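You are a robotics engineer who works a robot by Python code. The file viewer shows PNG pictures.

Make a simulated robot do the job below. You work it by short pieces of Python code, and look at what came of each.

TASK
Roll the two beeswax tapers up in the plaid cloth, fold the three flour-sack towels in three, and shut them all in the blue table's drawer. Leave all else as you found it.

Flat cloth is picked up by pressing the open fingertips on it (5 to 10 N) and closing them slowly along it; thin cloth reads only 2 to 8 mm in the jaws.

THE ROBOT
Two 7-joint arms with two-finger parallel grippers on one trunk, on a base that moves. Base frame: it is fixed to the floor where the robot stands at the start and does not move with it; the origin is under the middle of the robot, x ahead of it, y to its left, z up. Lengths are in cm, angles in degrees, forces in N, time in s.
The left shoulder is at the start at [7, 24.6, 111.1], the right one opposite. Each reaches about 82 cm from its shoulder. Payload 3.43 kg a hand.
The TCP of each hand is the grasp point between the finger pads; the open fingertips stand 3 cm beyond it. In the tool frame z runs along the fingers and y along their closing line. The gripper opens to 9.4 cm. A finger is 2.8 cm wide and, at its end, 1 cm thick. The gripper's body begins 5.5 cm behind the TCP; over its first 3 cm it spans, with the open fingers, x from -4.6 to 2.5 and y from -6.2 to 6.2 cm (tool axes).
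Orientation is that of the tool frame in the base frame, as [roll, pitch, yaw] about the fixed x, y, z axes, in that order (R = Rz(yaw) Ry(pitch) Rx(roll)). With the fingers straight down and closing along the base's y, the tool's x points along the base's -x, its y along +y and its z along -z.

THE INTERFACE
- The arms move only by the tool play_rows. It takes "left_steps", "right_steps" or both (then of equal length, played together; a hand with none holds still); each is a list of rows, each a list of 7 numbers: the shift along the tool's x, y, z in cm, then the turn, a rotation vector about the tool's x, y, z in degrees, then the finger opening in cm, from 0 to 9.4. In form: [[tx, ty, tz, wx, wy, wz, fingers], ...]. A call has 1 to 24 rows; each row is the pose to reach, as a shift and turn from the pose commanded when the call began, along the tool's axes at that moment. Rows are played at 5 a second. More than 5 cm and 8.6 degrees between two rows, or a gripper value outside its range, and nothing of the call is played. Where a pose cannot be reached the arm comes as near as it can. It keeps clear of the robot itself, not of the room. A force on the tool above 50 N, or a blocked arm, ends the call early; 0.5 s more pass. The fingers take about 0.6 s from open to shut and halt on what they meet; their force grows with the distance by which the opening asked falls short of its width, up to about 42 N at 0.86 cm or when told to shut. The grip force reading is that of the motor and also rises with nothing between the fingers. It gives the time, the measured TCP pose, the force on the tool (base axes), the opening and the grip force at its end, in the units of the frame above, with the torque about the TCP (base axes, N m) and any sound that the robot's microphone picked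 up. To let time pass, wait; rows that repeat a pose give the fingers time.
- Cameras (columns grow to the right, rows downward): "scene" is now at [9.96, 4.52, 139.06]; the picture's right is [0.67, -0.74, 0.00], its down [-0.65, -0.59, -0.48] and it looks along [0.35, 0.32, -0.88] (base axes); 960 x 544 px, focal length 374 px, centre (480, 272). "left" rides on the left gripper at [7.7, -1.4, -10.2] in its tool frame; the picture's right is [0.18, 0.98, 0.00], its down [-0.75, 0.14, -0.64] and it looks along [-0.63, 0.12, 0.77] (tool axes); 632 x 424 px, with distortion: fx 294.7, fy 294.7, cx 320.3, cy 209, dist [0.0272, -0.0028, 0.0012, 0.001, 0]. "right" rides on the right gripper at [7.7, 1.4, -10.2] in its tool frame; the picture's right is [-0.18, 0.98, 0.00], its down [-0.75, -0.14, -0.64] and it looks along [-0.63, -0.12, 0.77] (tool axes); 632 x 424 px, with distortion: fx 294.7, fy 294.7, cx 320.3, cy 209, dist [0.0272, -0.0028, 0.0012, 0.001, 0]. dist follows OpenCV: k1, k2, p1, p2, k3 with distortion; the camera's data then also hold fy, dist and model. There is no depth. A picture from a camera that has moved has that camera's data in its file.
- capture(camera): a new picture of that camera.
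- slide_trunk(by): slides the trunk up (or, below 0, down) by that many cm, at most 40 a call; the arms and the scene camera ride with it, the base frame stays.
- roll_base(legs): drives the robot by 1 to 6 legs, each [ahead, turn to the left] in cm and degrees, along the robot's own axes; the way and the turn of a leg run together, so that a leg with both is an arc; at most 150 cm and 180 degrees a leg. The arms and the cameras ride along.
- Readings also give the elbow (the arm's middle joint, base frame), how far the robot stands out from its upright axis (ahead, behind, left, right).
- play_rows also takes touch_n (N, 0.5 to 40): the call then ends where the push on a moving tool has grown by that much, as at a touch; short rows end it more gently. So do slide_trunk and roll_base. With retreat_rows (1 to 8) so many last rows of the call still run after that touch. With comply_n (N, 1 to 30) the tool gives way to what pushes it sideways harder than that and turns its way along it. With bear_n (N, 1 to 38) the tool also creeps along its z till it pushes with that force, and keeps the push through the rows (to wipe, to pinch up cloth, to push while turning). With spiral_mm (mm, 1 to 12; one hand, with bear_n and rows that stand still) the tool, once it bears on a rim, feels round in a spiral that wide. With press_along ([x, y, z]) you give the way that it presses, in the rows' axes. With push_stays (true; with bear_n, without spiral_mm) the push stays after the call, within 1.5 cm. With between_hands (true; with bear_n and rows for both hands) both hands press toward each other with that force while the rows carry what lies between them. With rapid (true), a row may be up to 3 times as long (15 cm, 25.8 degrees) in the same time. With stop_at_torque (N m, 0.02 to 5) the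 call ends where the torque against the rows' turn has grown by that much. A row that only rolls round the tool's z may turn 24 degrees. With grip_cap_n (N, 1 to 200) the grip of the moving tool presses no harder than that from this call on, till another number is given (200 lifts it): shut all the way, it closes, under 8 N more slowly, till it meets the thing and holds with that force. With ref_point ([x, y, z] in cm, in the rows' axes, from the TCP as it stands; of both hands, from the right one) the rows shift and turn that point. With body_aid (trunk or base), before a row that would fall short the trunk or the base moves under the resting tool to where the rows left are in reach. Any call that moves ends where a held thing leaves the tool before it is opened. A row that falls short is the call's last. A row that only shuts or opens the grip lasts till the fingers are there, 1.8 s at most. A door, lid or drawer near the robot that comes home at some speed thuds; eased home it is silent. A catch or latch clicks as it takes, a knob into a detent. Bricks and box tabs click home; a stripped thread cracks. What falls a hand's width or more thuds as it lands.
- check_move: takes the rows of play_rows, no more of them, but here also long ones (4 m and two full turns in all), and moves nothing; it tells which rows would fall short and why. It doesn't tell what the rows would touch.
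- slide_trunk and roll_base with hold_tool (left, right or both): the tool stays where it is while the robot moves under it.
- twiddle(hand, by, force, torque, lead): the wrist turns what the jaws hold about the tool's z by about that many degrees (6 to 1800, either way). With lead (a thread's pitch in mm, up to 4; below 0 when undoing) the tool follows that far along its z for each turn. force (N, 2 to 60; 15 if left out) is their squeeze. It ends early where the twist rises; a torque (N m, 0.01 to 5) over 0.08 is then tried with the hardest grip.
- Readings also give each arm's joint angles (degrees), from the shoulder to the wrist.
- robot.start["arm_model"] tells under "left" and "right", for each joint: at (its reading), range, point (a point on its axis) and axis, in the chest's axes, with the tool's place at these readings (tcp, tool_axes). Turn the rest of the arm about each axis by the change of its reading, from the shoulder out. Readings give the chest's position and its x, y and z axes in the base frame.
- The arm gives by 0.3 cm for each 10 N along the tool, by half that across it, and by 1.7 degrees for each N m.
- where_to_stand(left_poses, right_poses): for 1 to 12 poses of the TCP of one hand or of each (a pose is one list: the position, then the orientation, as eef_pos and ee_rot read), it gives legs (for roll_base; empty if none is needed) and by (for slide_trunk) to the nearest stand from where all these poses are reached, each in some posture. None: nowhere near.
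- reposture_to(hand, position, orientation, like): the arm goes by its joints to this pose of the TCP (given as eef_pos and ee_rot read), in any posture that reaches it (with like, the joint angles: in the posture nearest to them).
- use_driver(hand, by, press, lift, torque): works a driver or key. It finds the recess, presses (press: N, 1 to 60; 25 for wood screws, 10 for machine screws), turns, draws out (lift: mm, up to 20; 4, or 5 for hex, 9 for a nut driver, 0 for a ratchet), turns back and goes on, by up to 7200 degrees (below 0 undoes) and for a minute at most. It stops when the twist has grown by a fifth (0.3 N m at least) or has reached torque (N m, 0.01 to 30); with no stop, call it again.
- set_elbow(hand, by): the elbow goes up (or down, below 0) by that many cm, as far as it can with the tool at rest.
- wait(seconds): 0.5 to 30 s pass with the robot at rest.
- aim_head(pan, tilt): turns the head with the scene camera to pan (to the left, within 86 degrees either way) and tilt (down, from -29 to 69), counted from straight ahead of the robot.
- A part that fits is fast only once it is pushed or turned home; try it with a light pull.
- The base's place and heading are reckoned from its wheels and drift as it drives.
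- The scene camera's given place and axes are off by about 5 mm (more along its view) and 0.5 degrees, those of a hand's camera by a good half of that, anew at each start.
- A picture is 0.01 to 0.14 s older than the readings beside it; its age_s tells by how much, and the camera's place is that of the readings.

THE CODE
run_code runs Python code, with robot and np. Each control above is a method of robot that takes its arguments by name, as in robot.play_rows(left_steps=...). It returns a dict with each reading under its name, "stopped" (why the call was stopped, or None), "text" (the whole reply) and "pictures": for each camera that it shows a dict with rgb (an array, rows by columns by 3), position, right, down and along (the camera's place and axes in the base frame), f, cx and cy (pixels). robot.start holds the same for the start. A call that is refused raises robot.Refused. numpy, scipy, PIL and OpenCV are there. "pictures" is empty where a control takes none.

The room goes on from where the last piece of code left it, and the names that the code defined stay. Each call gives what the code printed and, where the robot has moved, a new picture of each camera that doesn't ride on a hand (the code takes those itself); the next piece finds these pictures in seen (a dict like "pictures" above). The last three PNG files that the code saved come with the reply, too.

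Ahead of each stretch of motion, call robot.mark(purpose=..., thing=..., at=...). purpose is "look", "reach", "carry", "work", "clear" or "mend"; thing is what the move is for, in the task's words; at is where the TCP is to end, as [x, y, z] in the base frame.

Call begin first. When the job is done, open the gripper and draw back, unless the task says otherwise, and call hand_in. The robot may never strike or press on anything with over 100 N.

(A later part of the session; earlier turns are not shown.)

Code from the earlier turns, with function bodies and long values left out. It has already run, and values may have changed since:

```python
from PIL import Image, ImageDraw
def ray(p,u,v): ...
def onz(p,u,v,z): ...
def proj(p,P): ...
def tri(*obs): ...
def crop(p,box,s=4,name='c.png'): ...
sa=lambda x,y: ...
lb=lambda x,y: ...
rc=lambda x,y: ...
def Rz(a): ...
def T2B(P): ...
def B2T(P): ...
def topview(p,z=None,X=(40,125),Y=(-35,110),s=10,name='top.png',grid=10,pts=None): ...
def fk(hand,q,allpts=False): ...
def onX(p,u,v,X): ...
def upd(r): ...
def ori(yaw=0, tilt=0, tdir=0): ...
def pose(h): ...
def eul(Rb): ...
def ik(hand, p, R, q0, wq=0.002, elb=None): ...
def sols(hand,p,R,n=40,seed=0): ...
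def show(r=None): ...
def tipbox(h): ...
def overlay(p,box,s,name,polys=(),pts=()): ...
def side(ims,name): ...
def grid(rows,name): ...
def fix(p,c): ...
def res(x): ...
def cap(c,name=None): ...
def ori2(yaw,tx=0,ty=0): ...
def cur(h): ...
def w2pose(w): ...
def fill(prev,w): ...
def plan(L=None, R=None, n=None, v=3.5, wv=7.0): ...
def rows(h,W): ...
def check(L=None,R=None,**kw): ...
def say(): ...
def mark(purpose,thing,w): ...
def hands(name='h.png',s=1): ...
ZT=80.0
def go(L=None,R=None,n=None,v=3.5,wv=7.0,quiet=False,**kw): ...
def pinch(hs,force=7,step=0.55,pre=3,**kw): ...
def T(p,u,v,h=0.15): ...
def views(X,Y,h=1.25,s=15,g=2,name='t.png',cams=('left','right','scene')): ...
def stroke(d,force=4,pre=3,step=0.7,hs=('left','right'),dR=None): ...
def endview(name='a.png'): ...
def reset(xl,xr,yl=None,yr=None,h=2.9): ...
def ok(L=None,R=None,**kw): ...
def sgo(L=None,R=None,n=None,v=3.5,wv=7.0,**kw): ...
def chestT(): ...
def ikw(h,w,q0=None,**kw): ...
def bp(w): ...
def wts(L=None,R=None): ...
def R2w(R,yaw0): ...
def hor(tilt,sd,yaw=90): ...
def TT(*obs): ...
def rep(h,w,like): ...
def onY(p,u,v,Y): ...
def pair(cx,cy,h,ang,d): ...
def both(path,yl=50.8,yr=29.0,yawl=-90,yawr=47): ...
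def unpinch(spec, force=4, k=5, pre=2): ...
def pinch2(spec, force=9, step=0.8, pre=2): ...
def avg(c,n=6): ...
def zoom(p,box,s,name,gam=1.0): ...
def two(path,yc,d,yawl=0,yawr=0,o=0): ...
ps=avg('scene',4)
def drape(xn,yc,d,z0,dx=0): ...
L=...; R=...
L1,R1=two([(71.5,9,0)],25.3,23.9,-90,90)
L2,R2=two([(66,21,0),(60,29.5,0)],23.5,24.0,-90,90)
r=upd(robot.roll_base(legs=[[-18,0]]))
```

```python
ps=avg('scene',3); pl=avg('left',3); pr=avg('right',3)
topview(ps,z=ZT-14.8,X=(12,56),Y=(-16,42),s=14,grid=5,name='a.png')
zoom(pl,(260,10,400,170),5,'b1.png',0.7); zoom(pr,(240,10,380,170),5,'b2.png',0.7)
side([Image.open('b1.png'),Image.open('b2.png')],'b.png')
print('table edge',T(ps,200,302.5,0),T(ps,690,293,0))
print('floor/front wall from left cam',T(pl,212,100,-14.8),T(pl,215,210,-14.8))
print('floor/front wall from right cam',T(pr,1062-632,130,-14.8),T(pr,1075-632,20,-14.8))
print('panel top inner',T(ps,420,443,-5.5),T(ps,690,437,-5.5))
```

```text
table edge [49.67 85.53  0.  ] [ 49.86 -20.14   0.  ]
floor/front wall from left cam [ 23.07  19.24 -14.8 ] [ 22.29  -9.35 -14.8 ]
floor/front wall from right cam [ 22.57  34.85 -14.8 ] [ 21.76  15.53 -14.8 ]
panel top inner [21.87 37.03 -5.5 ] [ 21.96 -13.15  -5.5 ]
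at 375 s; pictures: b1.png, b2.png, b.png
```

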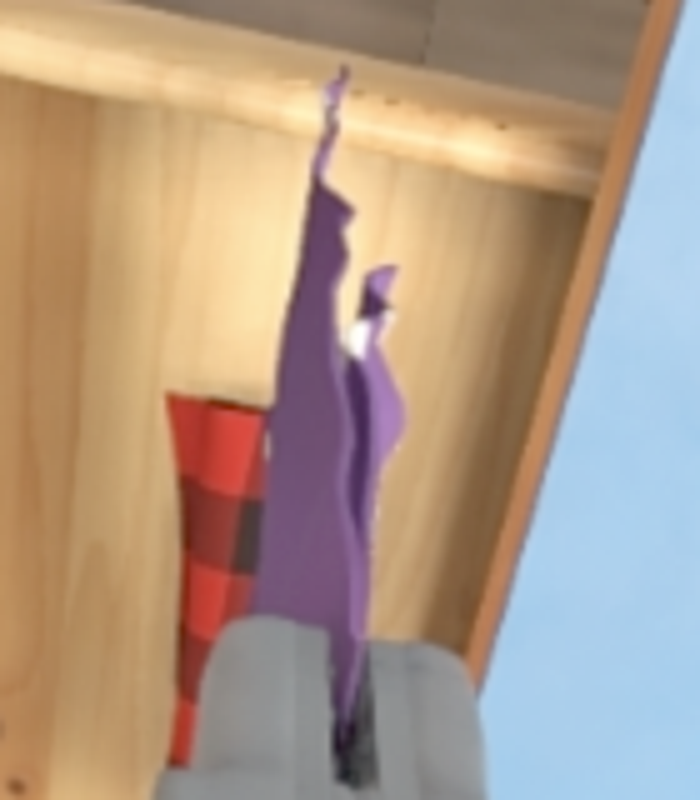

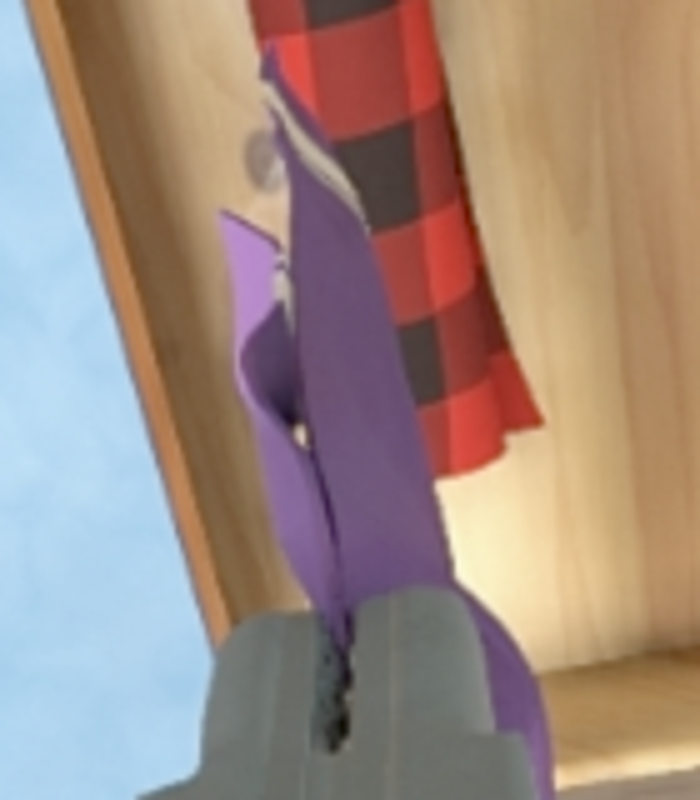

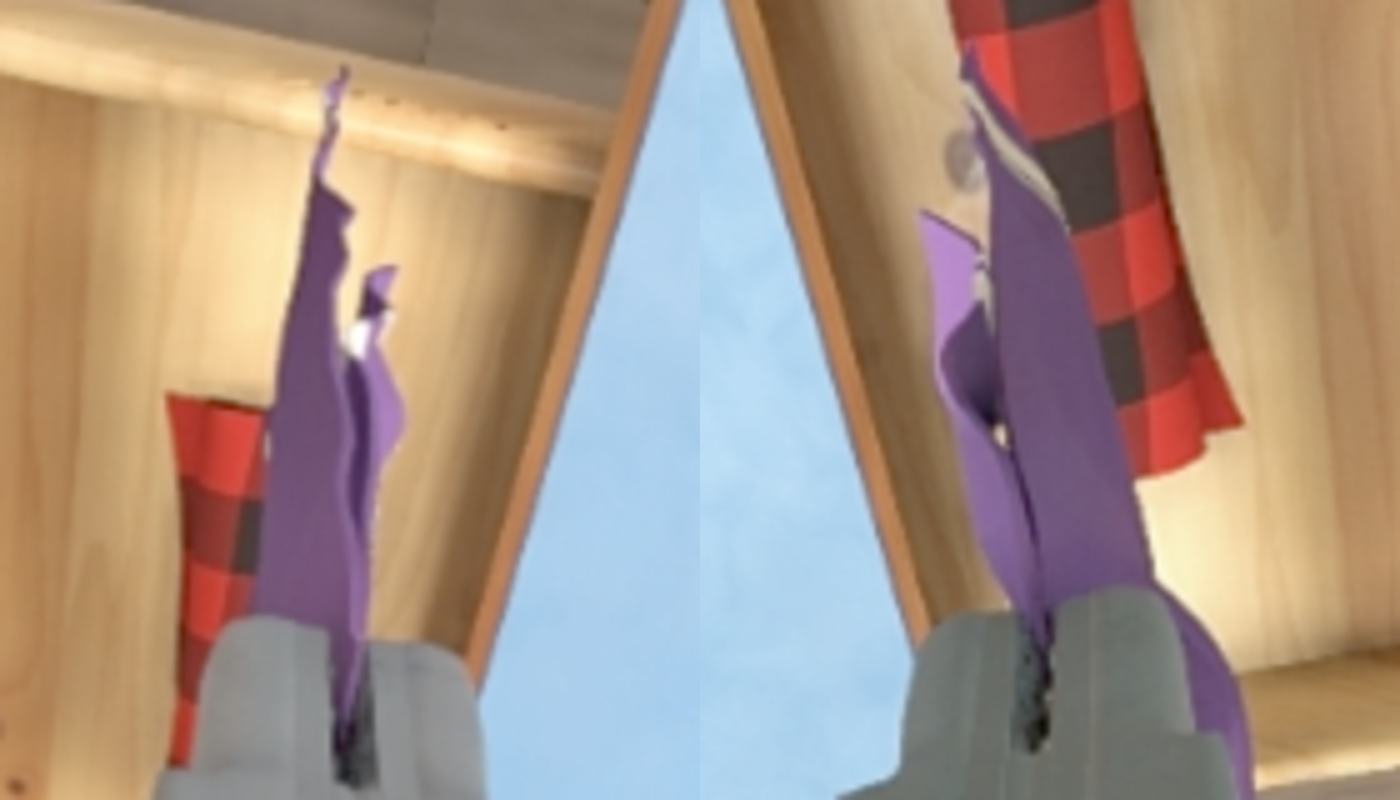

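```python
L,R=two([(43,17,0),(40.5,13.3,0),(37,10.9,0),(31,5.6,0)],14.5,24.1,-90,90)
mark('work','purple flour-sack towel',(31,14.5,5.6))
sgo(L,R,n=[7,3,3,4])
hands()
zoom(cap('scene'),(400,240,720,480),4,'z.png',0.8)
```

```text
t 378.6 rows 17
  L [ 31.16  26.55   5.56 -90.2   -0.1    0.  ] op 0.25 gf 36.3 F [ 0.1 -0.8  0.1] q [99, 17, 59, 114, -73, -72, 26]
  R [31.1   2.42  5.53 89.9   0.    0.1 ] op 0.19 gf 29.8 F [-0.3 -0.2  0.6] q [104, 63, 50, 130, -83, -76, -2]
at 379 s; pictures: scene, h.png, z.png
```

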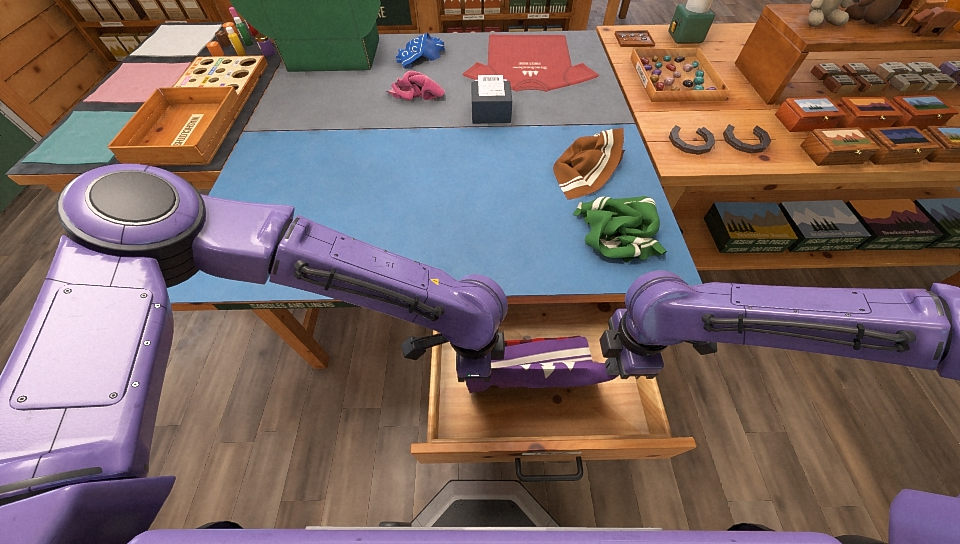

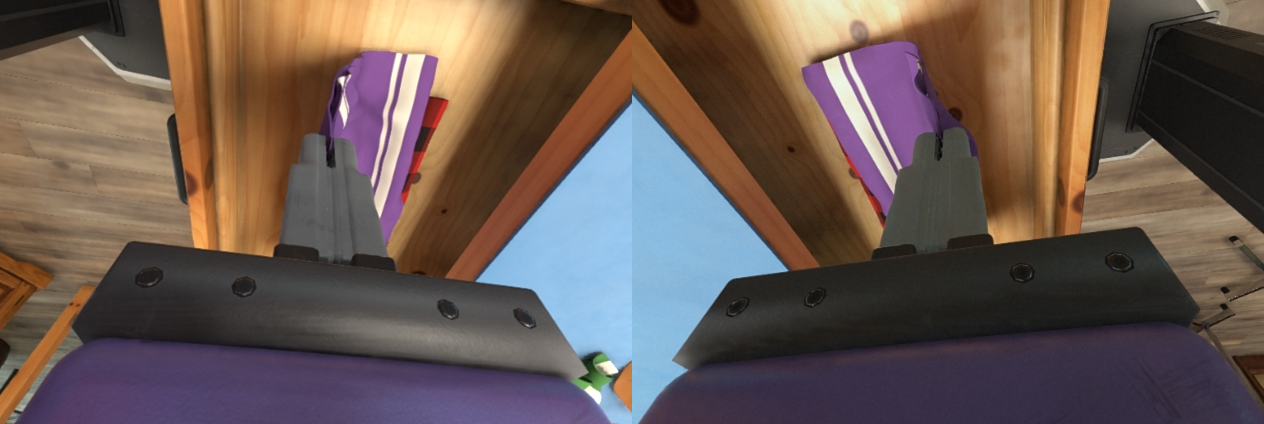

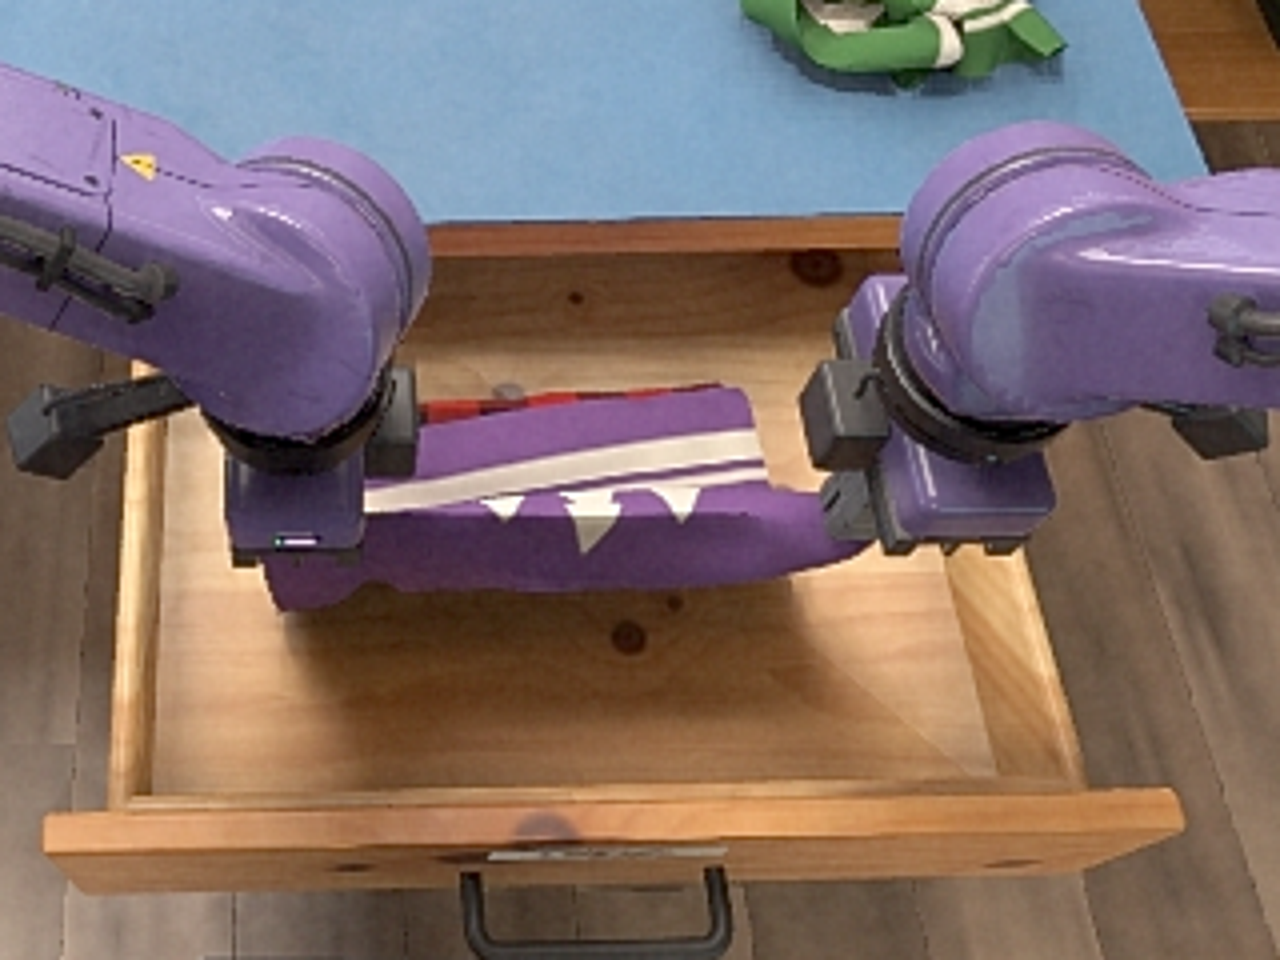

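```python
ps=avg('scene',2); pl=avg('left',2); pr=avg('right',2)
print('right corner',TT((pr,171,68),(ps,585.5,337.5)))
for h in (-14.6,-13,-11.5): print(h,'left corner',T(pl,437,57,h),'right corner',T(pr,171,68,h),'heel L',T(pl,362,52,h),'heel R',T(pr,283,42,h))
zoom(pl,(290,30,470,260),4,'b1.png',0.8); zoom(pr,(150,30,330,260),4,'b2.png',0.8)
side([Image.open('b1.png'),Image.open('b2.png')],'b.png')
import os; os.remove('b1.png'); os.remove('b2.png')
```

```text
right corner (array([ 45.75,   0.39, -12.9 ]), array([0.03, 0.03]))
-14.6 left corner [ 42.71  28.4  -14.6 ] right corner [ 46.65   0.69 -14.6 ] heel L [ 35.03  27.52 -14.6 ] heel R [ 34.43   0.47 -14.6 ]
-13 left corner [ 42.08  28.67 -13.  ] right corner [ 45.83   0.41 -13.  ] heel L [ 34.78  27.83 -13.  ] heel R [ 34.2    0.21 -13.  ]
-11.5 left corner [ 41.5   28.92 -11.5 ] right corner [ 45.07   0.15 -11.5 ] heel L [ 34.54  28.12 -11.5 ] heel R [ 33.99  -0.05 -11.5 ]
at 380 s; pictures: b.png
```

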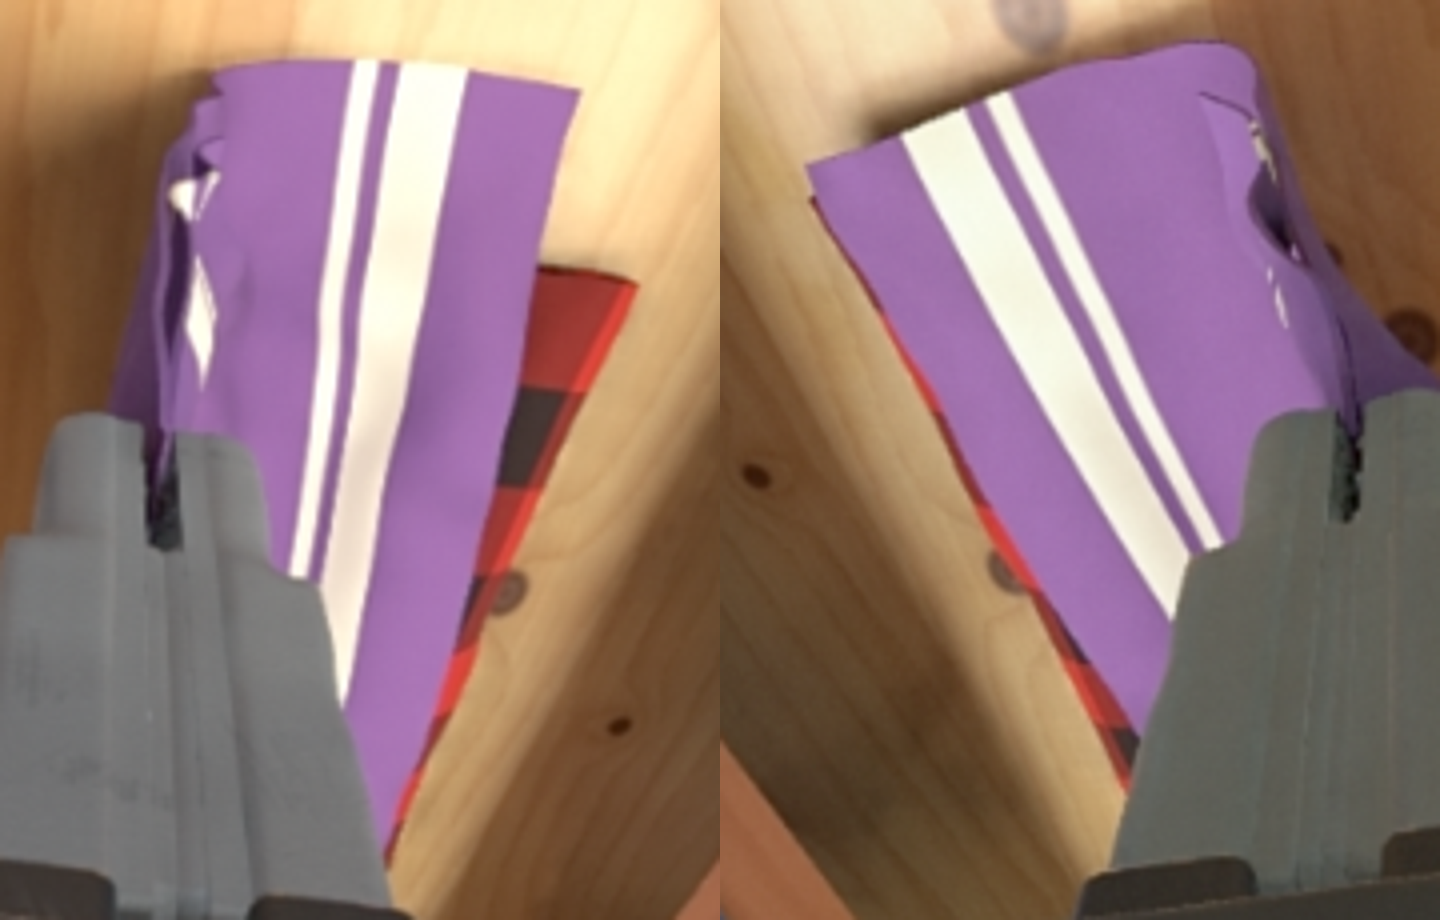

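```python
L,R=two([(25.5,5.8,0)],14.5,24.1,-90,90)
mark('work','purple flour-sack towel',(25.5,14.5,5.8))
sgo(L,R,n=[6])
def dv(h=-14.6,name='t.png',cams=('left','right','scene')): views((17,52),(-8,37),h=h,s=12,g=5,name=name,cams=cams)
dv(); hands()
```

```text
t 381.4 rows 6
  L [ 25.49  26.6    5.78 -89.7   -0.1   -0.  ] op 0.25 gf 36.7 F [ 0.1 -0.6 -0.3] q [100, 15, 58, 123, -78, -71, 37]
  R [25.55  2.49  5.8  89.9   0.    0.1 ] op 0.19 gf 29.4 F [0.4 0.5 0.1] q [104, 70, 46, 140, -89, -79, 4]
at 382 s; pictures: scene, t.png, h.png
```

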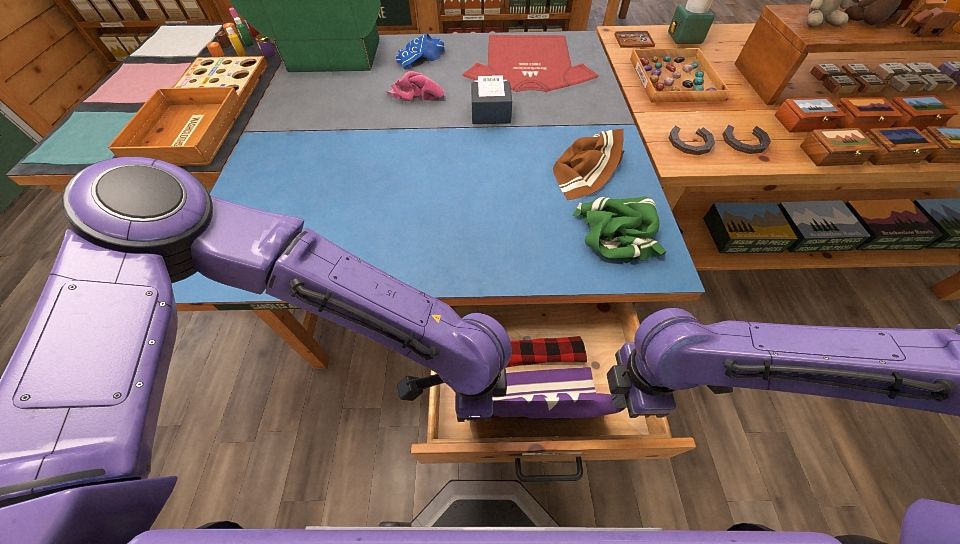

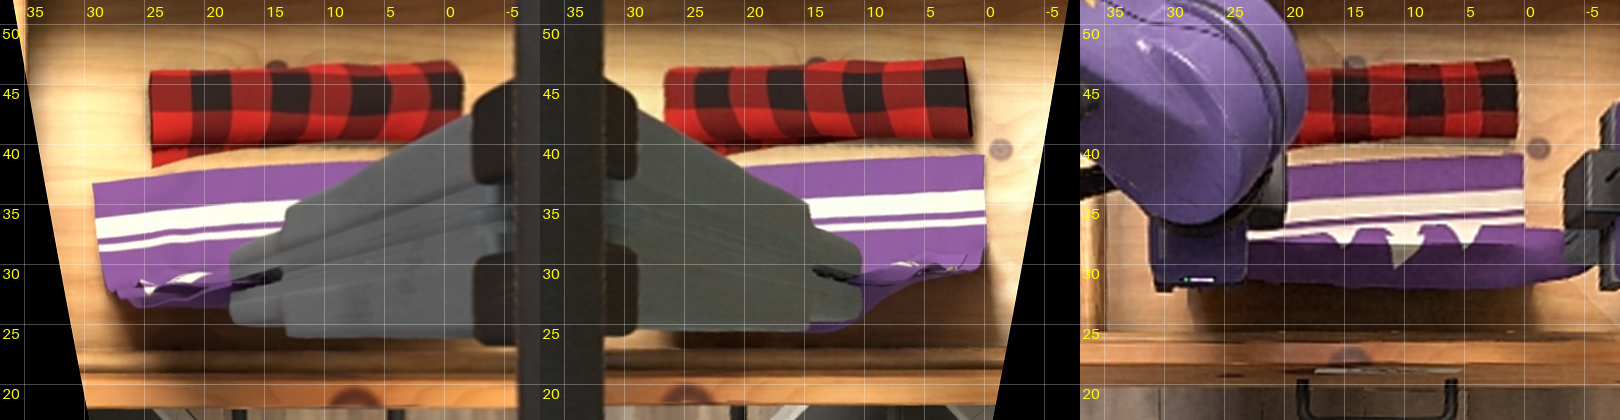

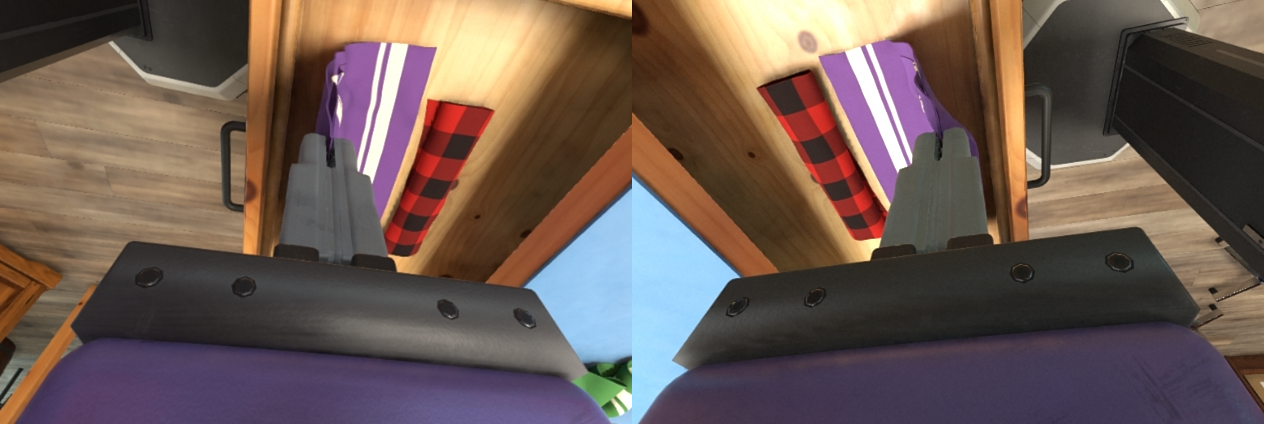

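```python
Z0=-14.8
L,R=two([(23.2,Z0+16.5,0),(23.3,Z0+12.6,0)],14.5,24.1,-90,90)
mark('work','purple flour-sack towel',(23.3,14.5,Z0+12.6))
sgo(L,R,n=[3,3])
def prof(name='b.png'):
    pl=avg('left',2); pr=avg('right',2)
    a=Image.fromarray(pl['rgb'][20:240,230:520]).resize((870,660),Image.BICUBIC); b=Image.fromarray(pr['rgb'][20:240,120:410]).resize((870,660),Image.BICUBIC)
    side([a,b],name); return pl,pr
pl,pr=prof()
```

```text
t 383.8 rows 6
  L [ 23.34  26.53  -2.18 -90.2   -0.1    0.  ] op 0.25 gf 36.7 F [-0.3 -0.5  0.1] q [91, 10, 51, 117, -92, -65, 42]
  R [23.25  2.38 -2.21 89.9  -0.   -0.3 ] op 0.19 gf 30.0 F [0.1 0.3 0.8] q [91, 63, 42, 134, -108, -68, 9]
at 384 s; pictures: scene, b.png
```

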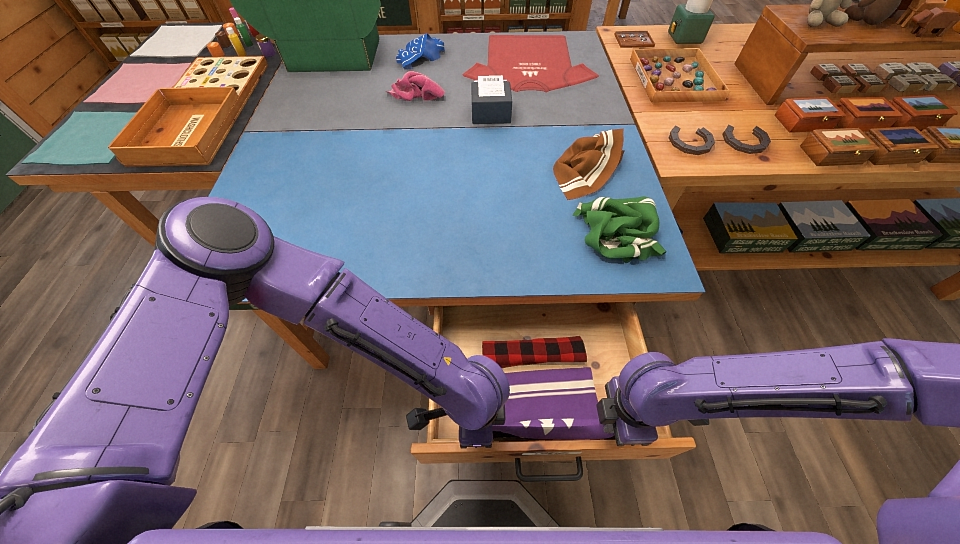

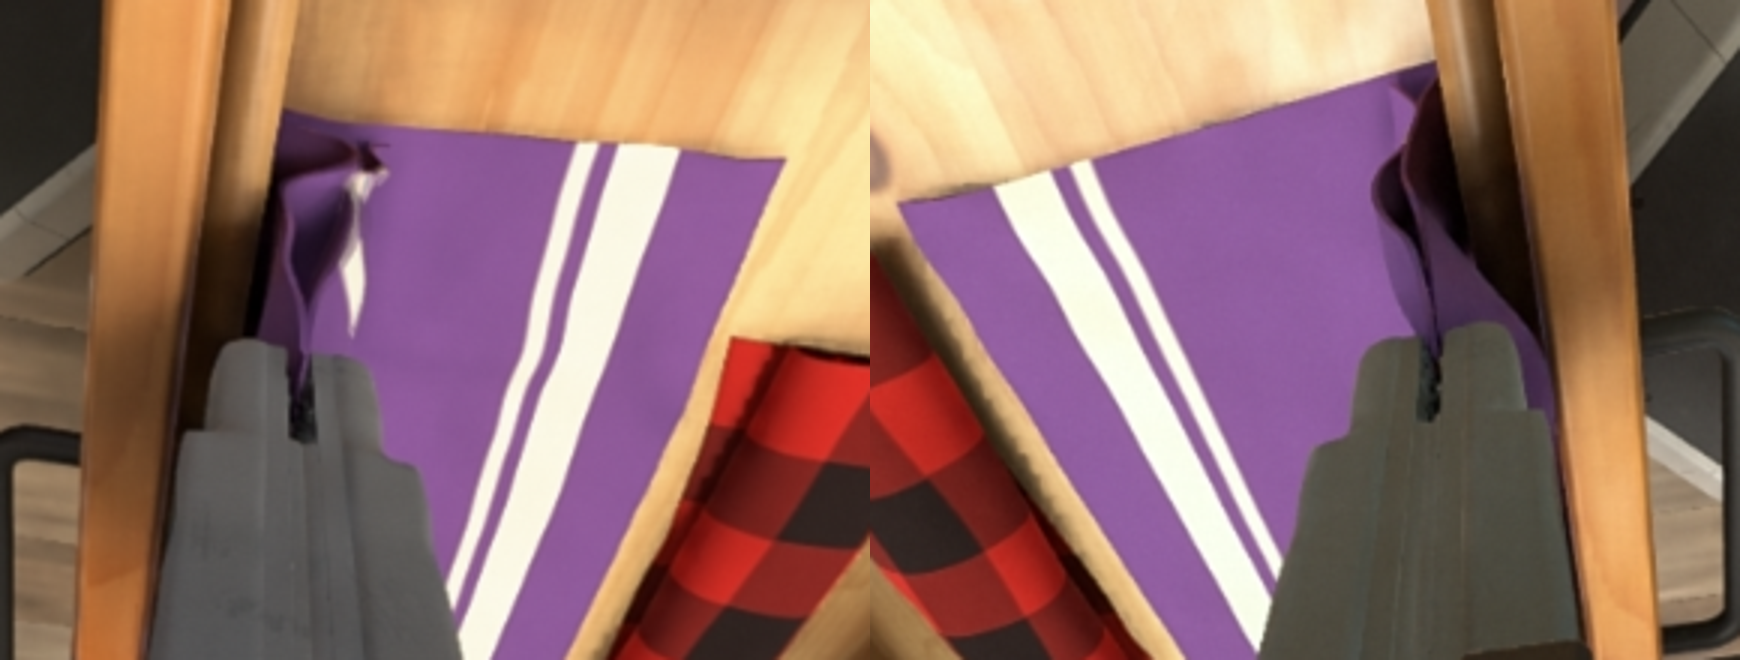

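```python
print(T(pl,325,56.7,-7.5),T(pr,(1437-870)/3+120,63/3+20,-7.5))
L,R=two([(27.4,Z0+10.6,4),(31.6,Z0+6.8,11)],14.5,24.1,-90,90)
mark('work','purple flour-sack towel',(36,14.5,Z0+1.2))
sgo(L,R,n=[4,4])
pl,pr=prof()
```

```text
[22.9  29.74 -7.5 ] [23.   -1.89 -7.5 ]
 t 386.3 rows 8
  L [ 31.56  26.58  -7.99 -90.1   11.1   -0.02] op 0.25 gf 36.1 F [-0.7 -0.7  0.5] q [84, 7, 47, 103, -106, -63, 42]
  R [31.55  2.5  -8.02 90.4  10.7   0.07] op 0.19 gf 29.7 F [0.2 1.  0.1] q [82, 53, 46, 118, -123, -57, 12]
at 386 s; pictures: scene, b.png
```

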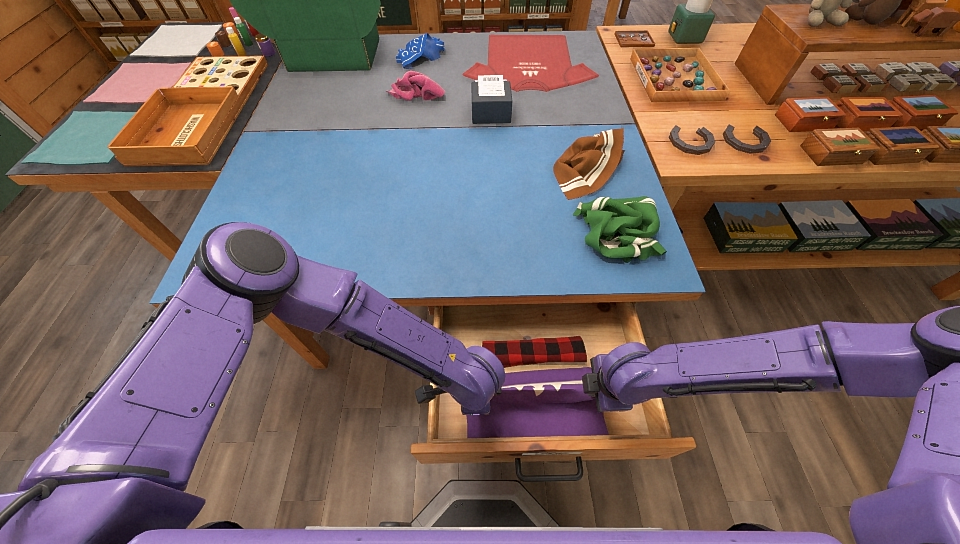

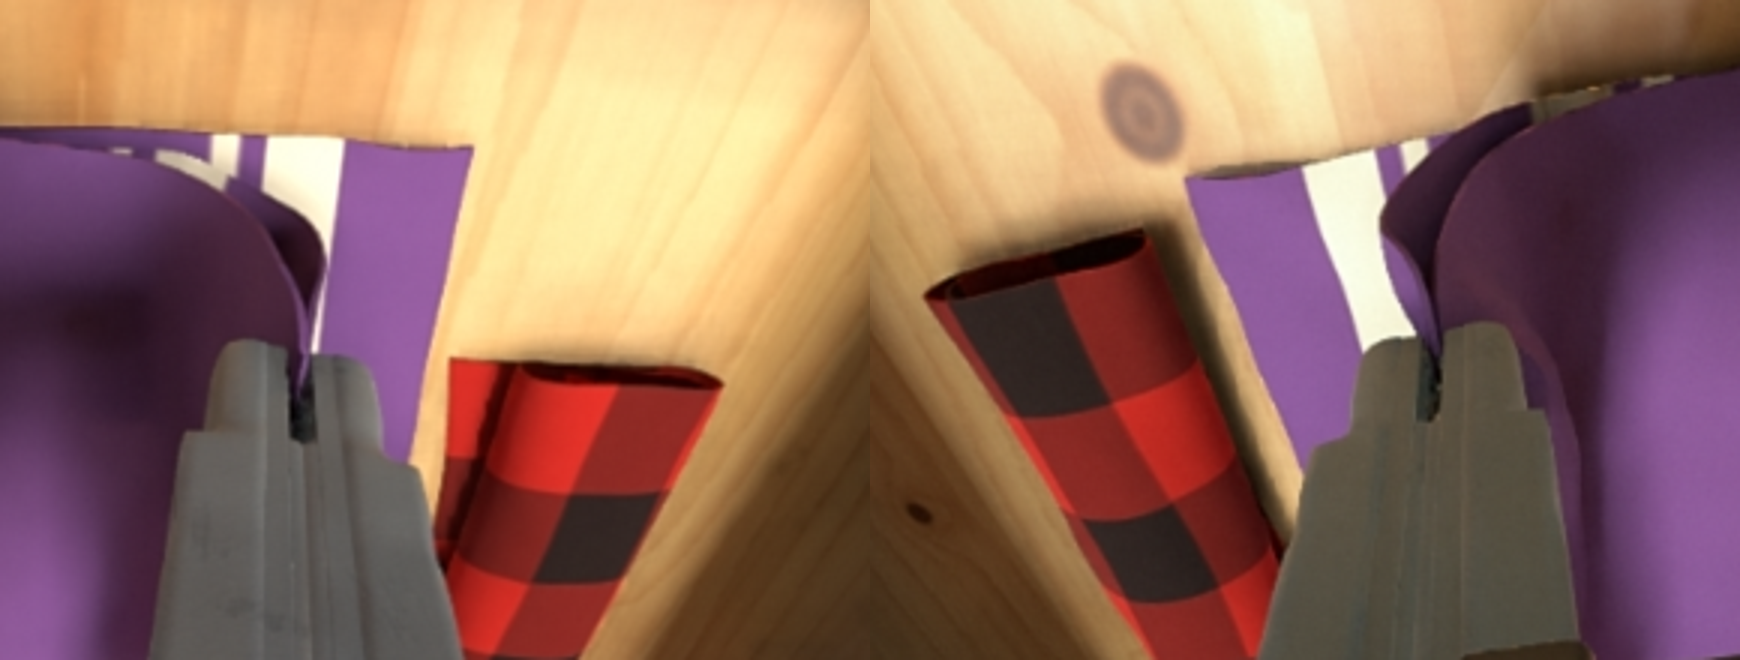

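```python
L,R=two([(35.0,Z0+3.3,17),(36.7,Z0+1.3,22)],14.5,24.1,-90,90)
sgo(L,R,n=[4,3])
pl,pr=prof(); dv(h=-14.3)
```

```text
t 388.1 rows 7
  L [ 36.71  26.51 -13.48 -89.92  22.1    0.13] op 0.25 gf 35.9 F [-0.1 -0.3  0.3] q [75, 3, 44, 89, -121, -62, 47]
  R [ 36.75   2.43 -13.39  89.9   21.9   -0.04] op 0.19 gf 29.8 F [0.1 0.5 1.4] q [70, 47, 51, 104, -144, -52, 23]
at 388 s; pictures: scene, b.png, t.png
```

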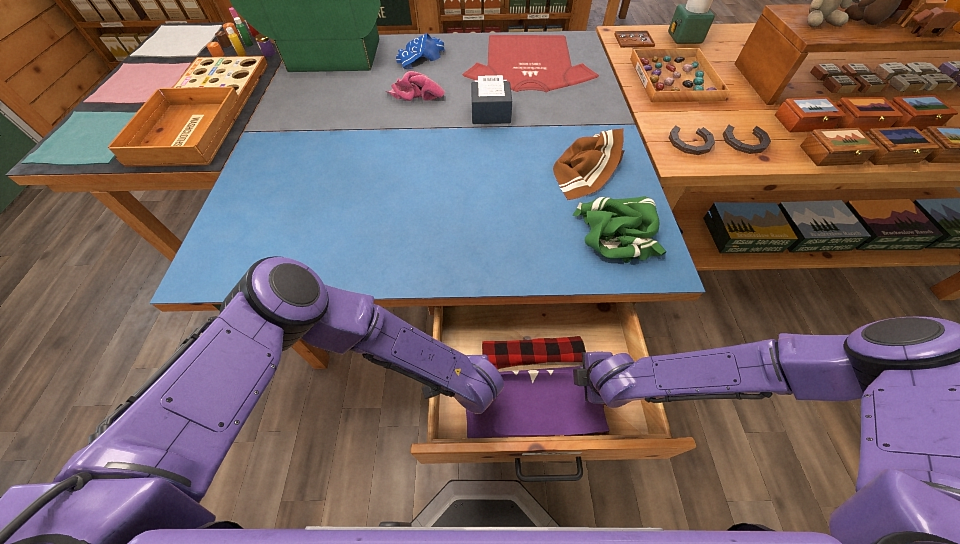

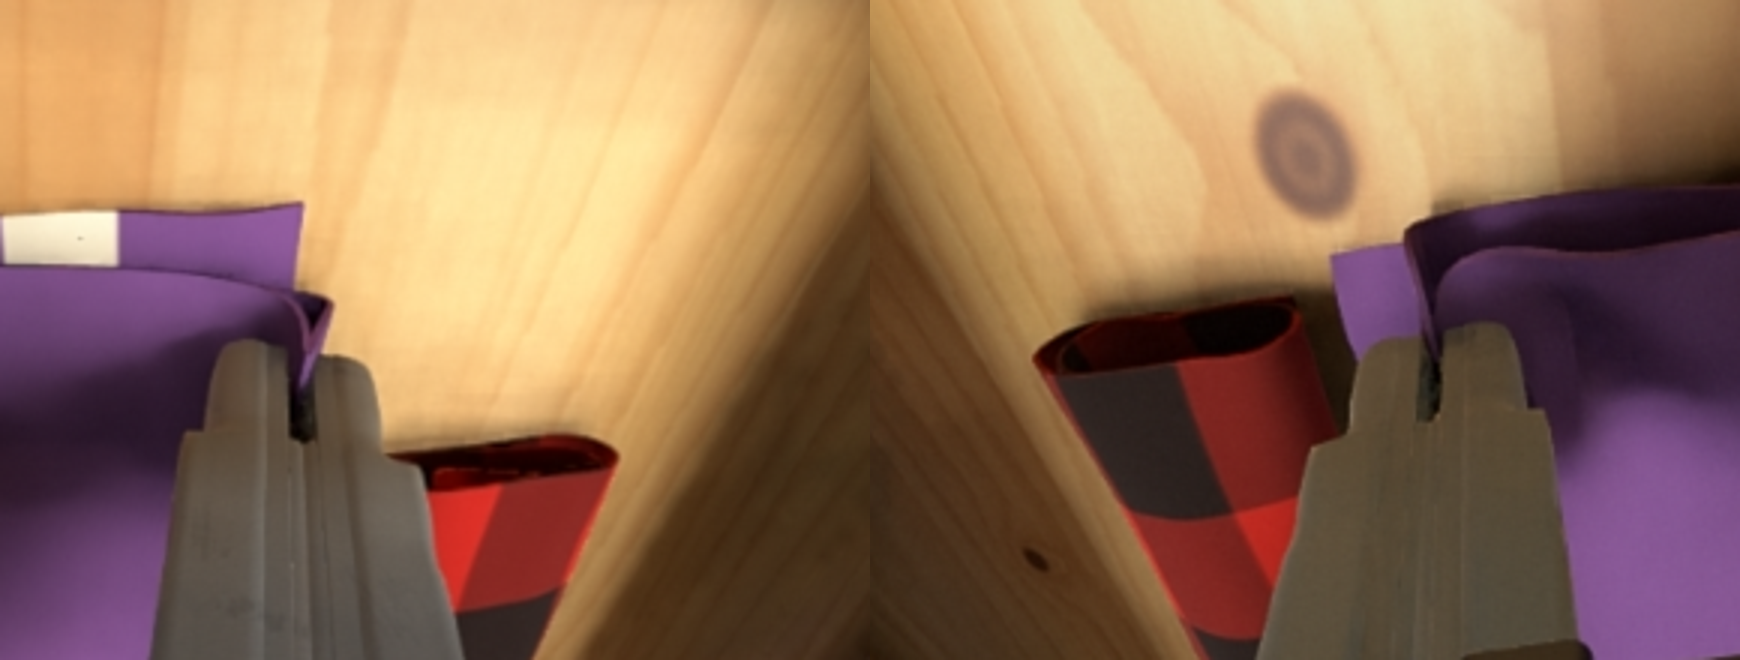

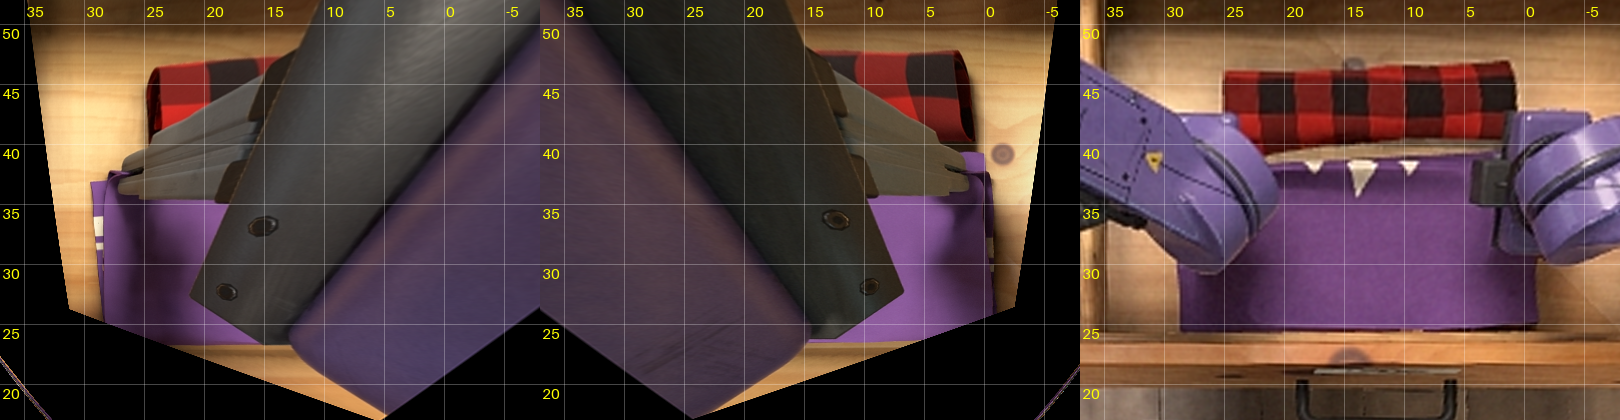

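```python
mark('clear','purple flour-sack towel',(38,14.5,Z0+14))
L,R=two([(36.9,Z0+1.8,22),(38.2,Z0+3.6,20),(37,Z0+13,6)],14.5,24.1,-90,90,o=2.2)
sgo(L,R,n=[3,2,5])
dv(h=-14.2); hands()
```

```text
t 390.7 rows 10
  L [ 36.96  26.6   -1.81 -90.09   6.    -0.21] op 2.23 gf 0.1 F [-0.1 -0.1 -0.6] q [92, 12, 53, 100, -86, -62, 22]
  R [36.88  2.45 -1.79 89.79  6.2   0.18] op 2.2 gf 0.0 F [-0.6  0.5  0.2] q [94, 52, 48, 115, -97, -60, -3]
at 391 s; pictures: scene, t.png, h.png
```

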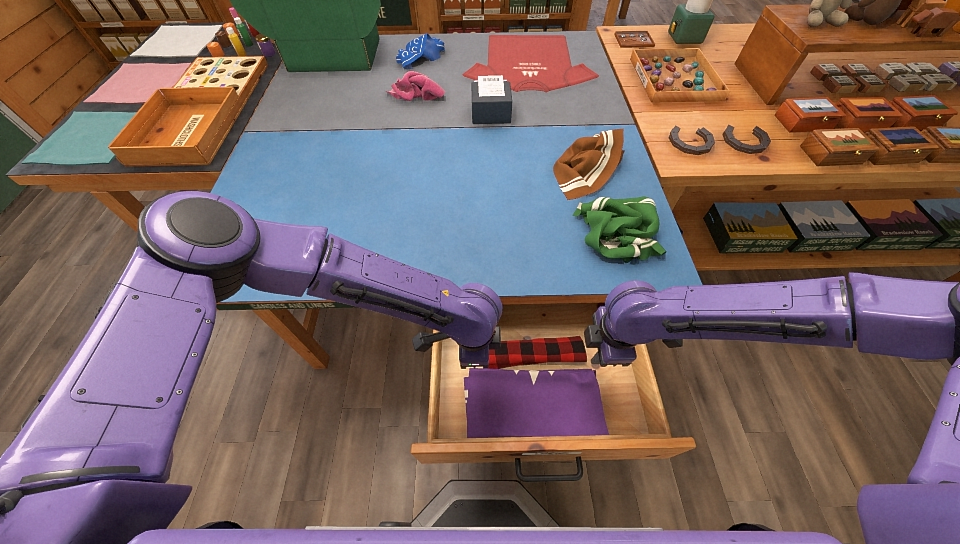

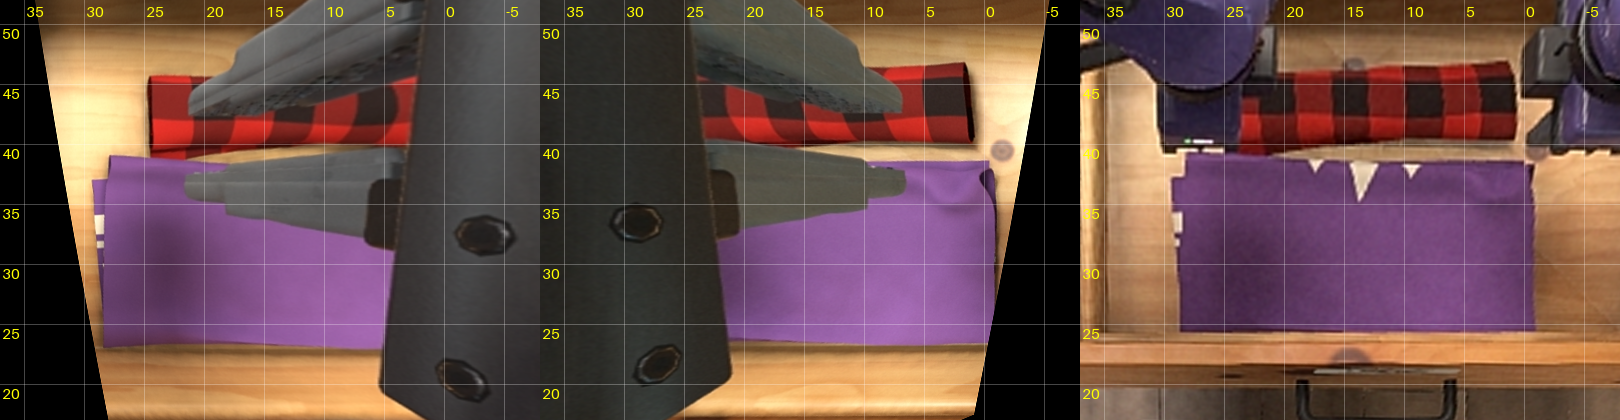

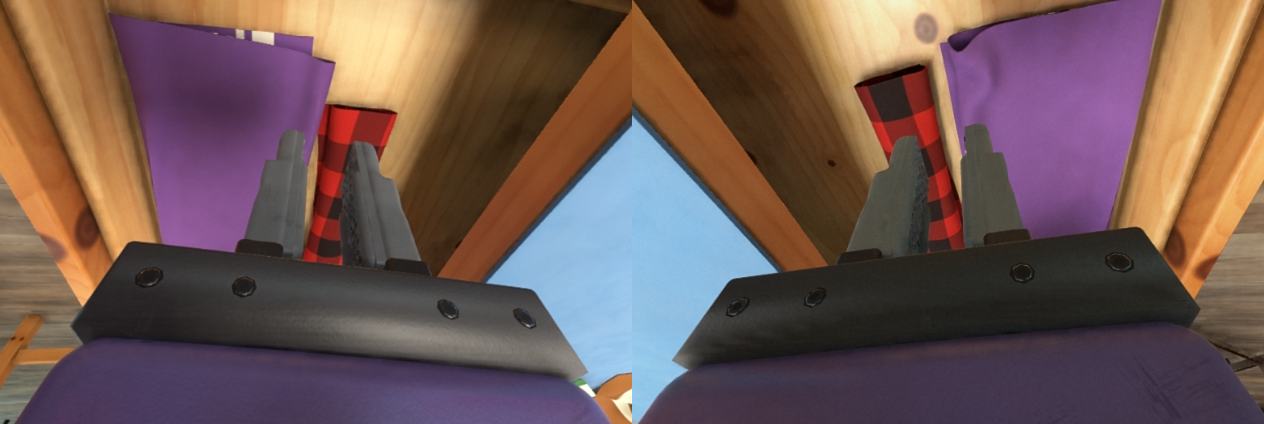

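```python
L=[(37,30,9,-75,3,0,3),(38,46,17,-30,0,0,3.4)]
R=[(38,2,9,70,3,0,3),(46,1,17,20,0,0,3.4)]
mark('reach','brown flour-sack towel',(68,1,17))
sgo(L,R,n=[4,7])
r=upd(robot.roll_base(legs=[[22,0]])); print(r['stopped'],[l for l in r['text'].split('\n') if 'heading' in l]); say()
ps=avg('scene',3); pr=avg('right',3)
topview(ps,z=ZT+0.3,X=(52,112),Y=(-28,20),s=16,grid=5,name='a.png')
Image.fromarray(pr['rgb']).resize((1264,848),Image.BICUBIC).save('r.png')
```

```text
t 393.6 rows 12
  L [ 37.98  45.91  17.04 -29.7    0.19   0.12] op 3.32 gf 0.1 F [-0.1 -0.8 -0.2] q [128, 52, 45, 123, -55, -80, 54]
  R [46.06  1.11 16.98 20.2   0.04 -0.41] op 3.29 gf 0.1 F [-0.3  0.   0.3] q [118, 47, 51, 102, -50, -84, 48]
None ['robot x, y, heading: [7.8, 30.23, 19.2]']
  L [ 60.17  45.59  17.06 -29.6    0.2    0.35] op 3.32 gf 0.1 F [-0.1 -0.4 -0.2] q [128, 52, 45, 123, -55, -80, 53]
  R [68.3   0.74 17.03 20.4   0.23 -0.34] op 3.29 gf 0.2 F [-0.1 -0.4 -0.3] q [118, 47, 51, 102, -50, -84, 48]
at 396 s; pictures: scene, a.png, r.png
```

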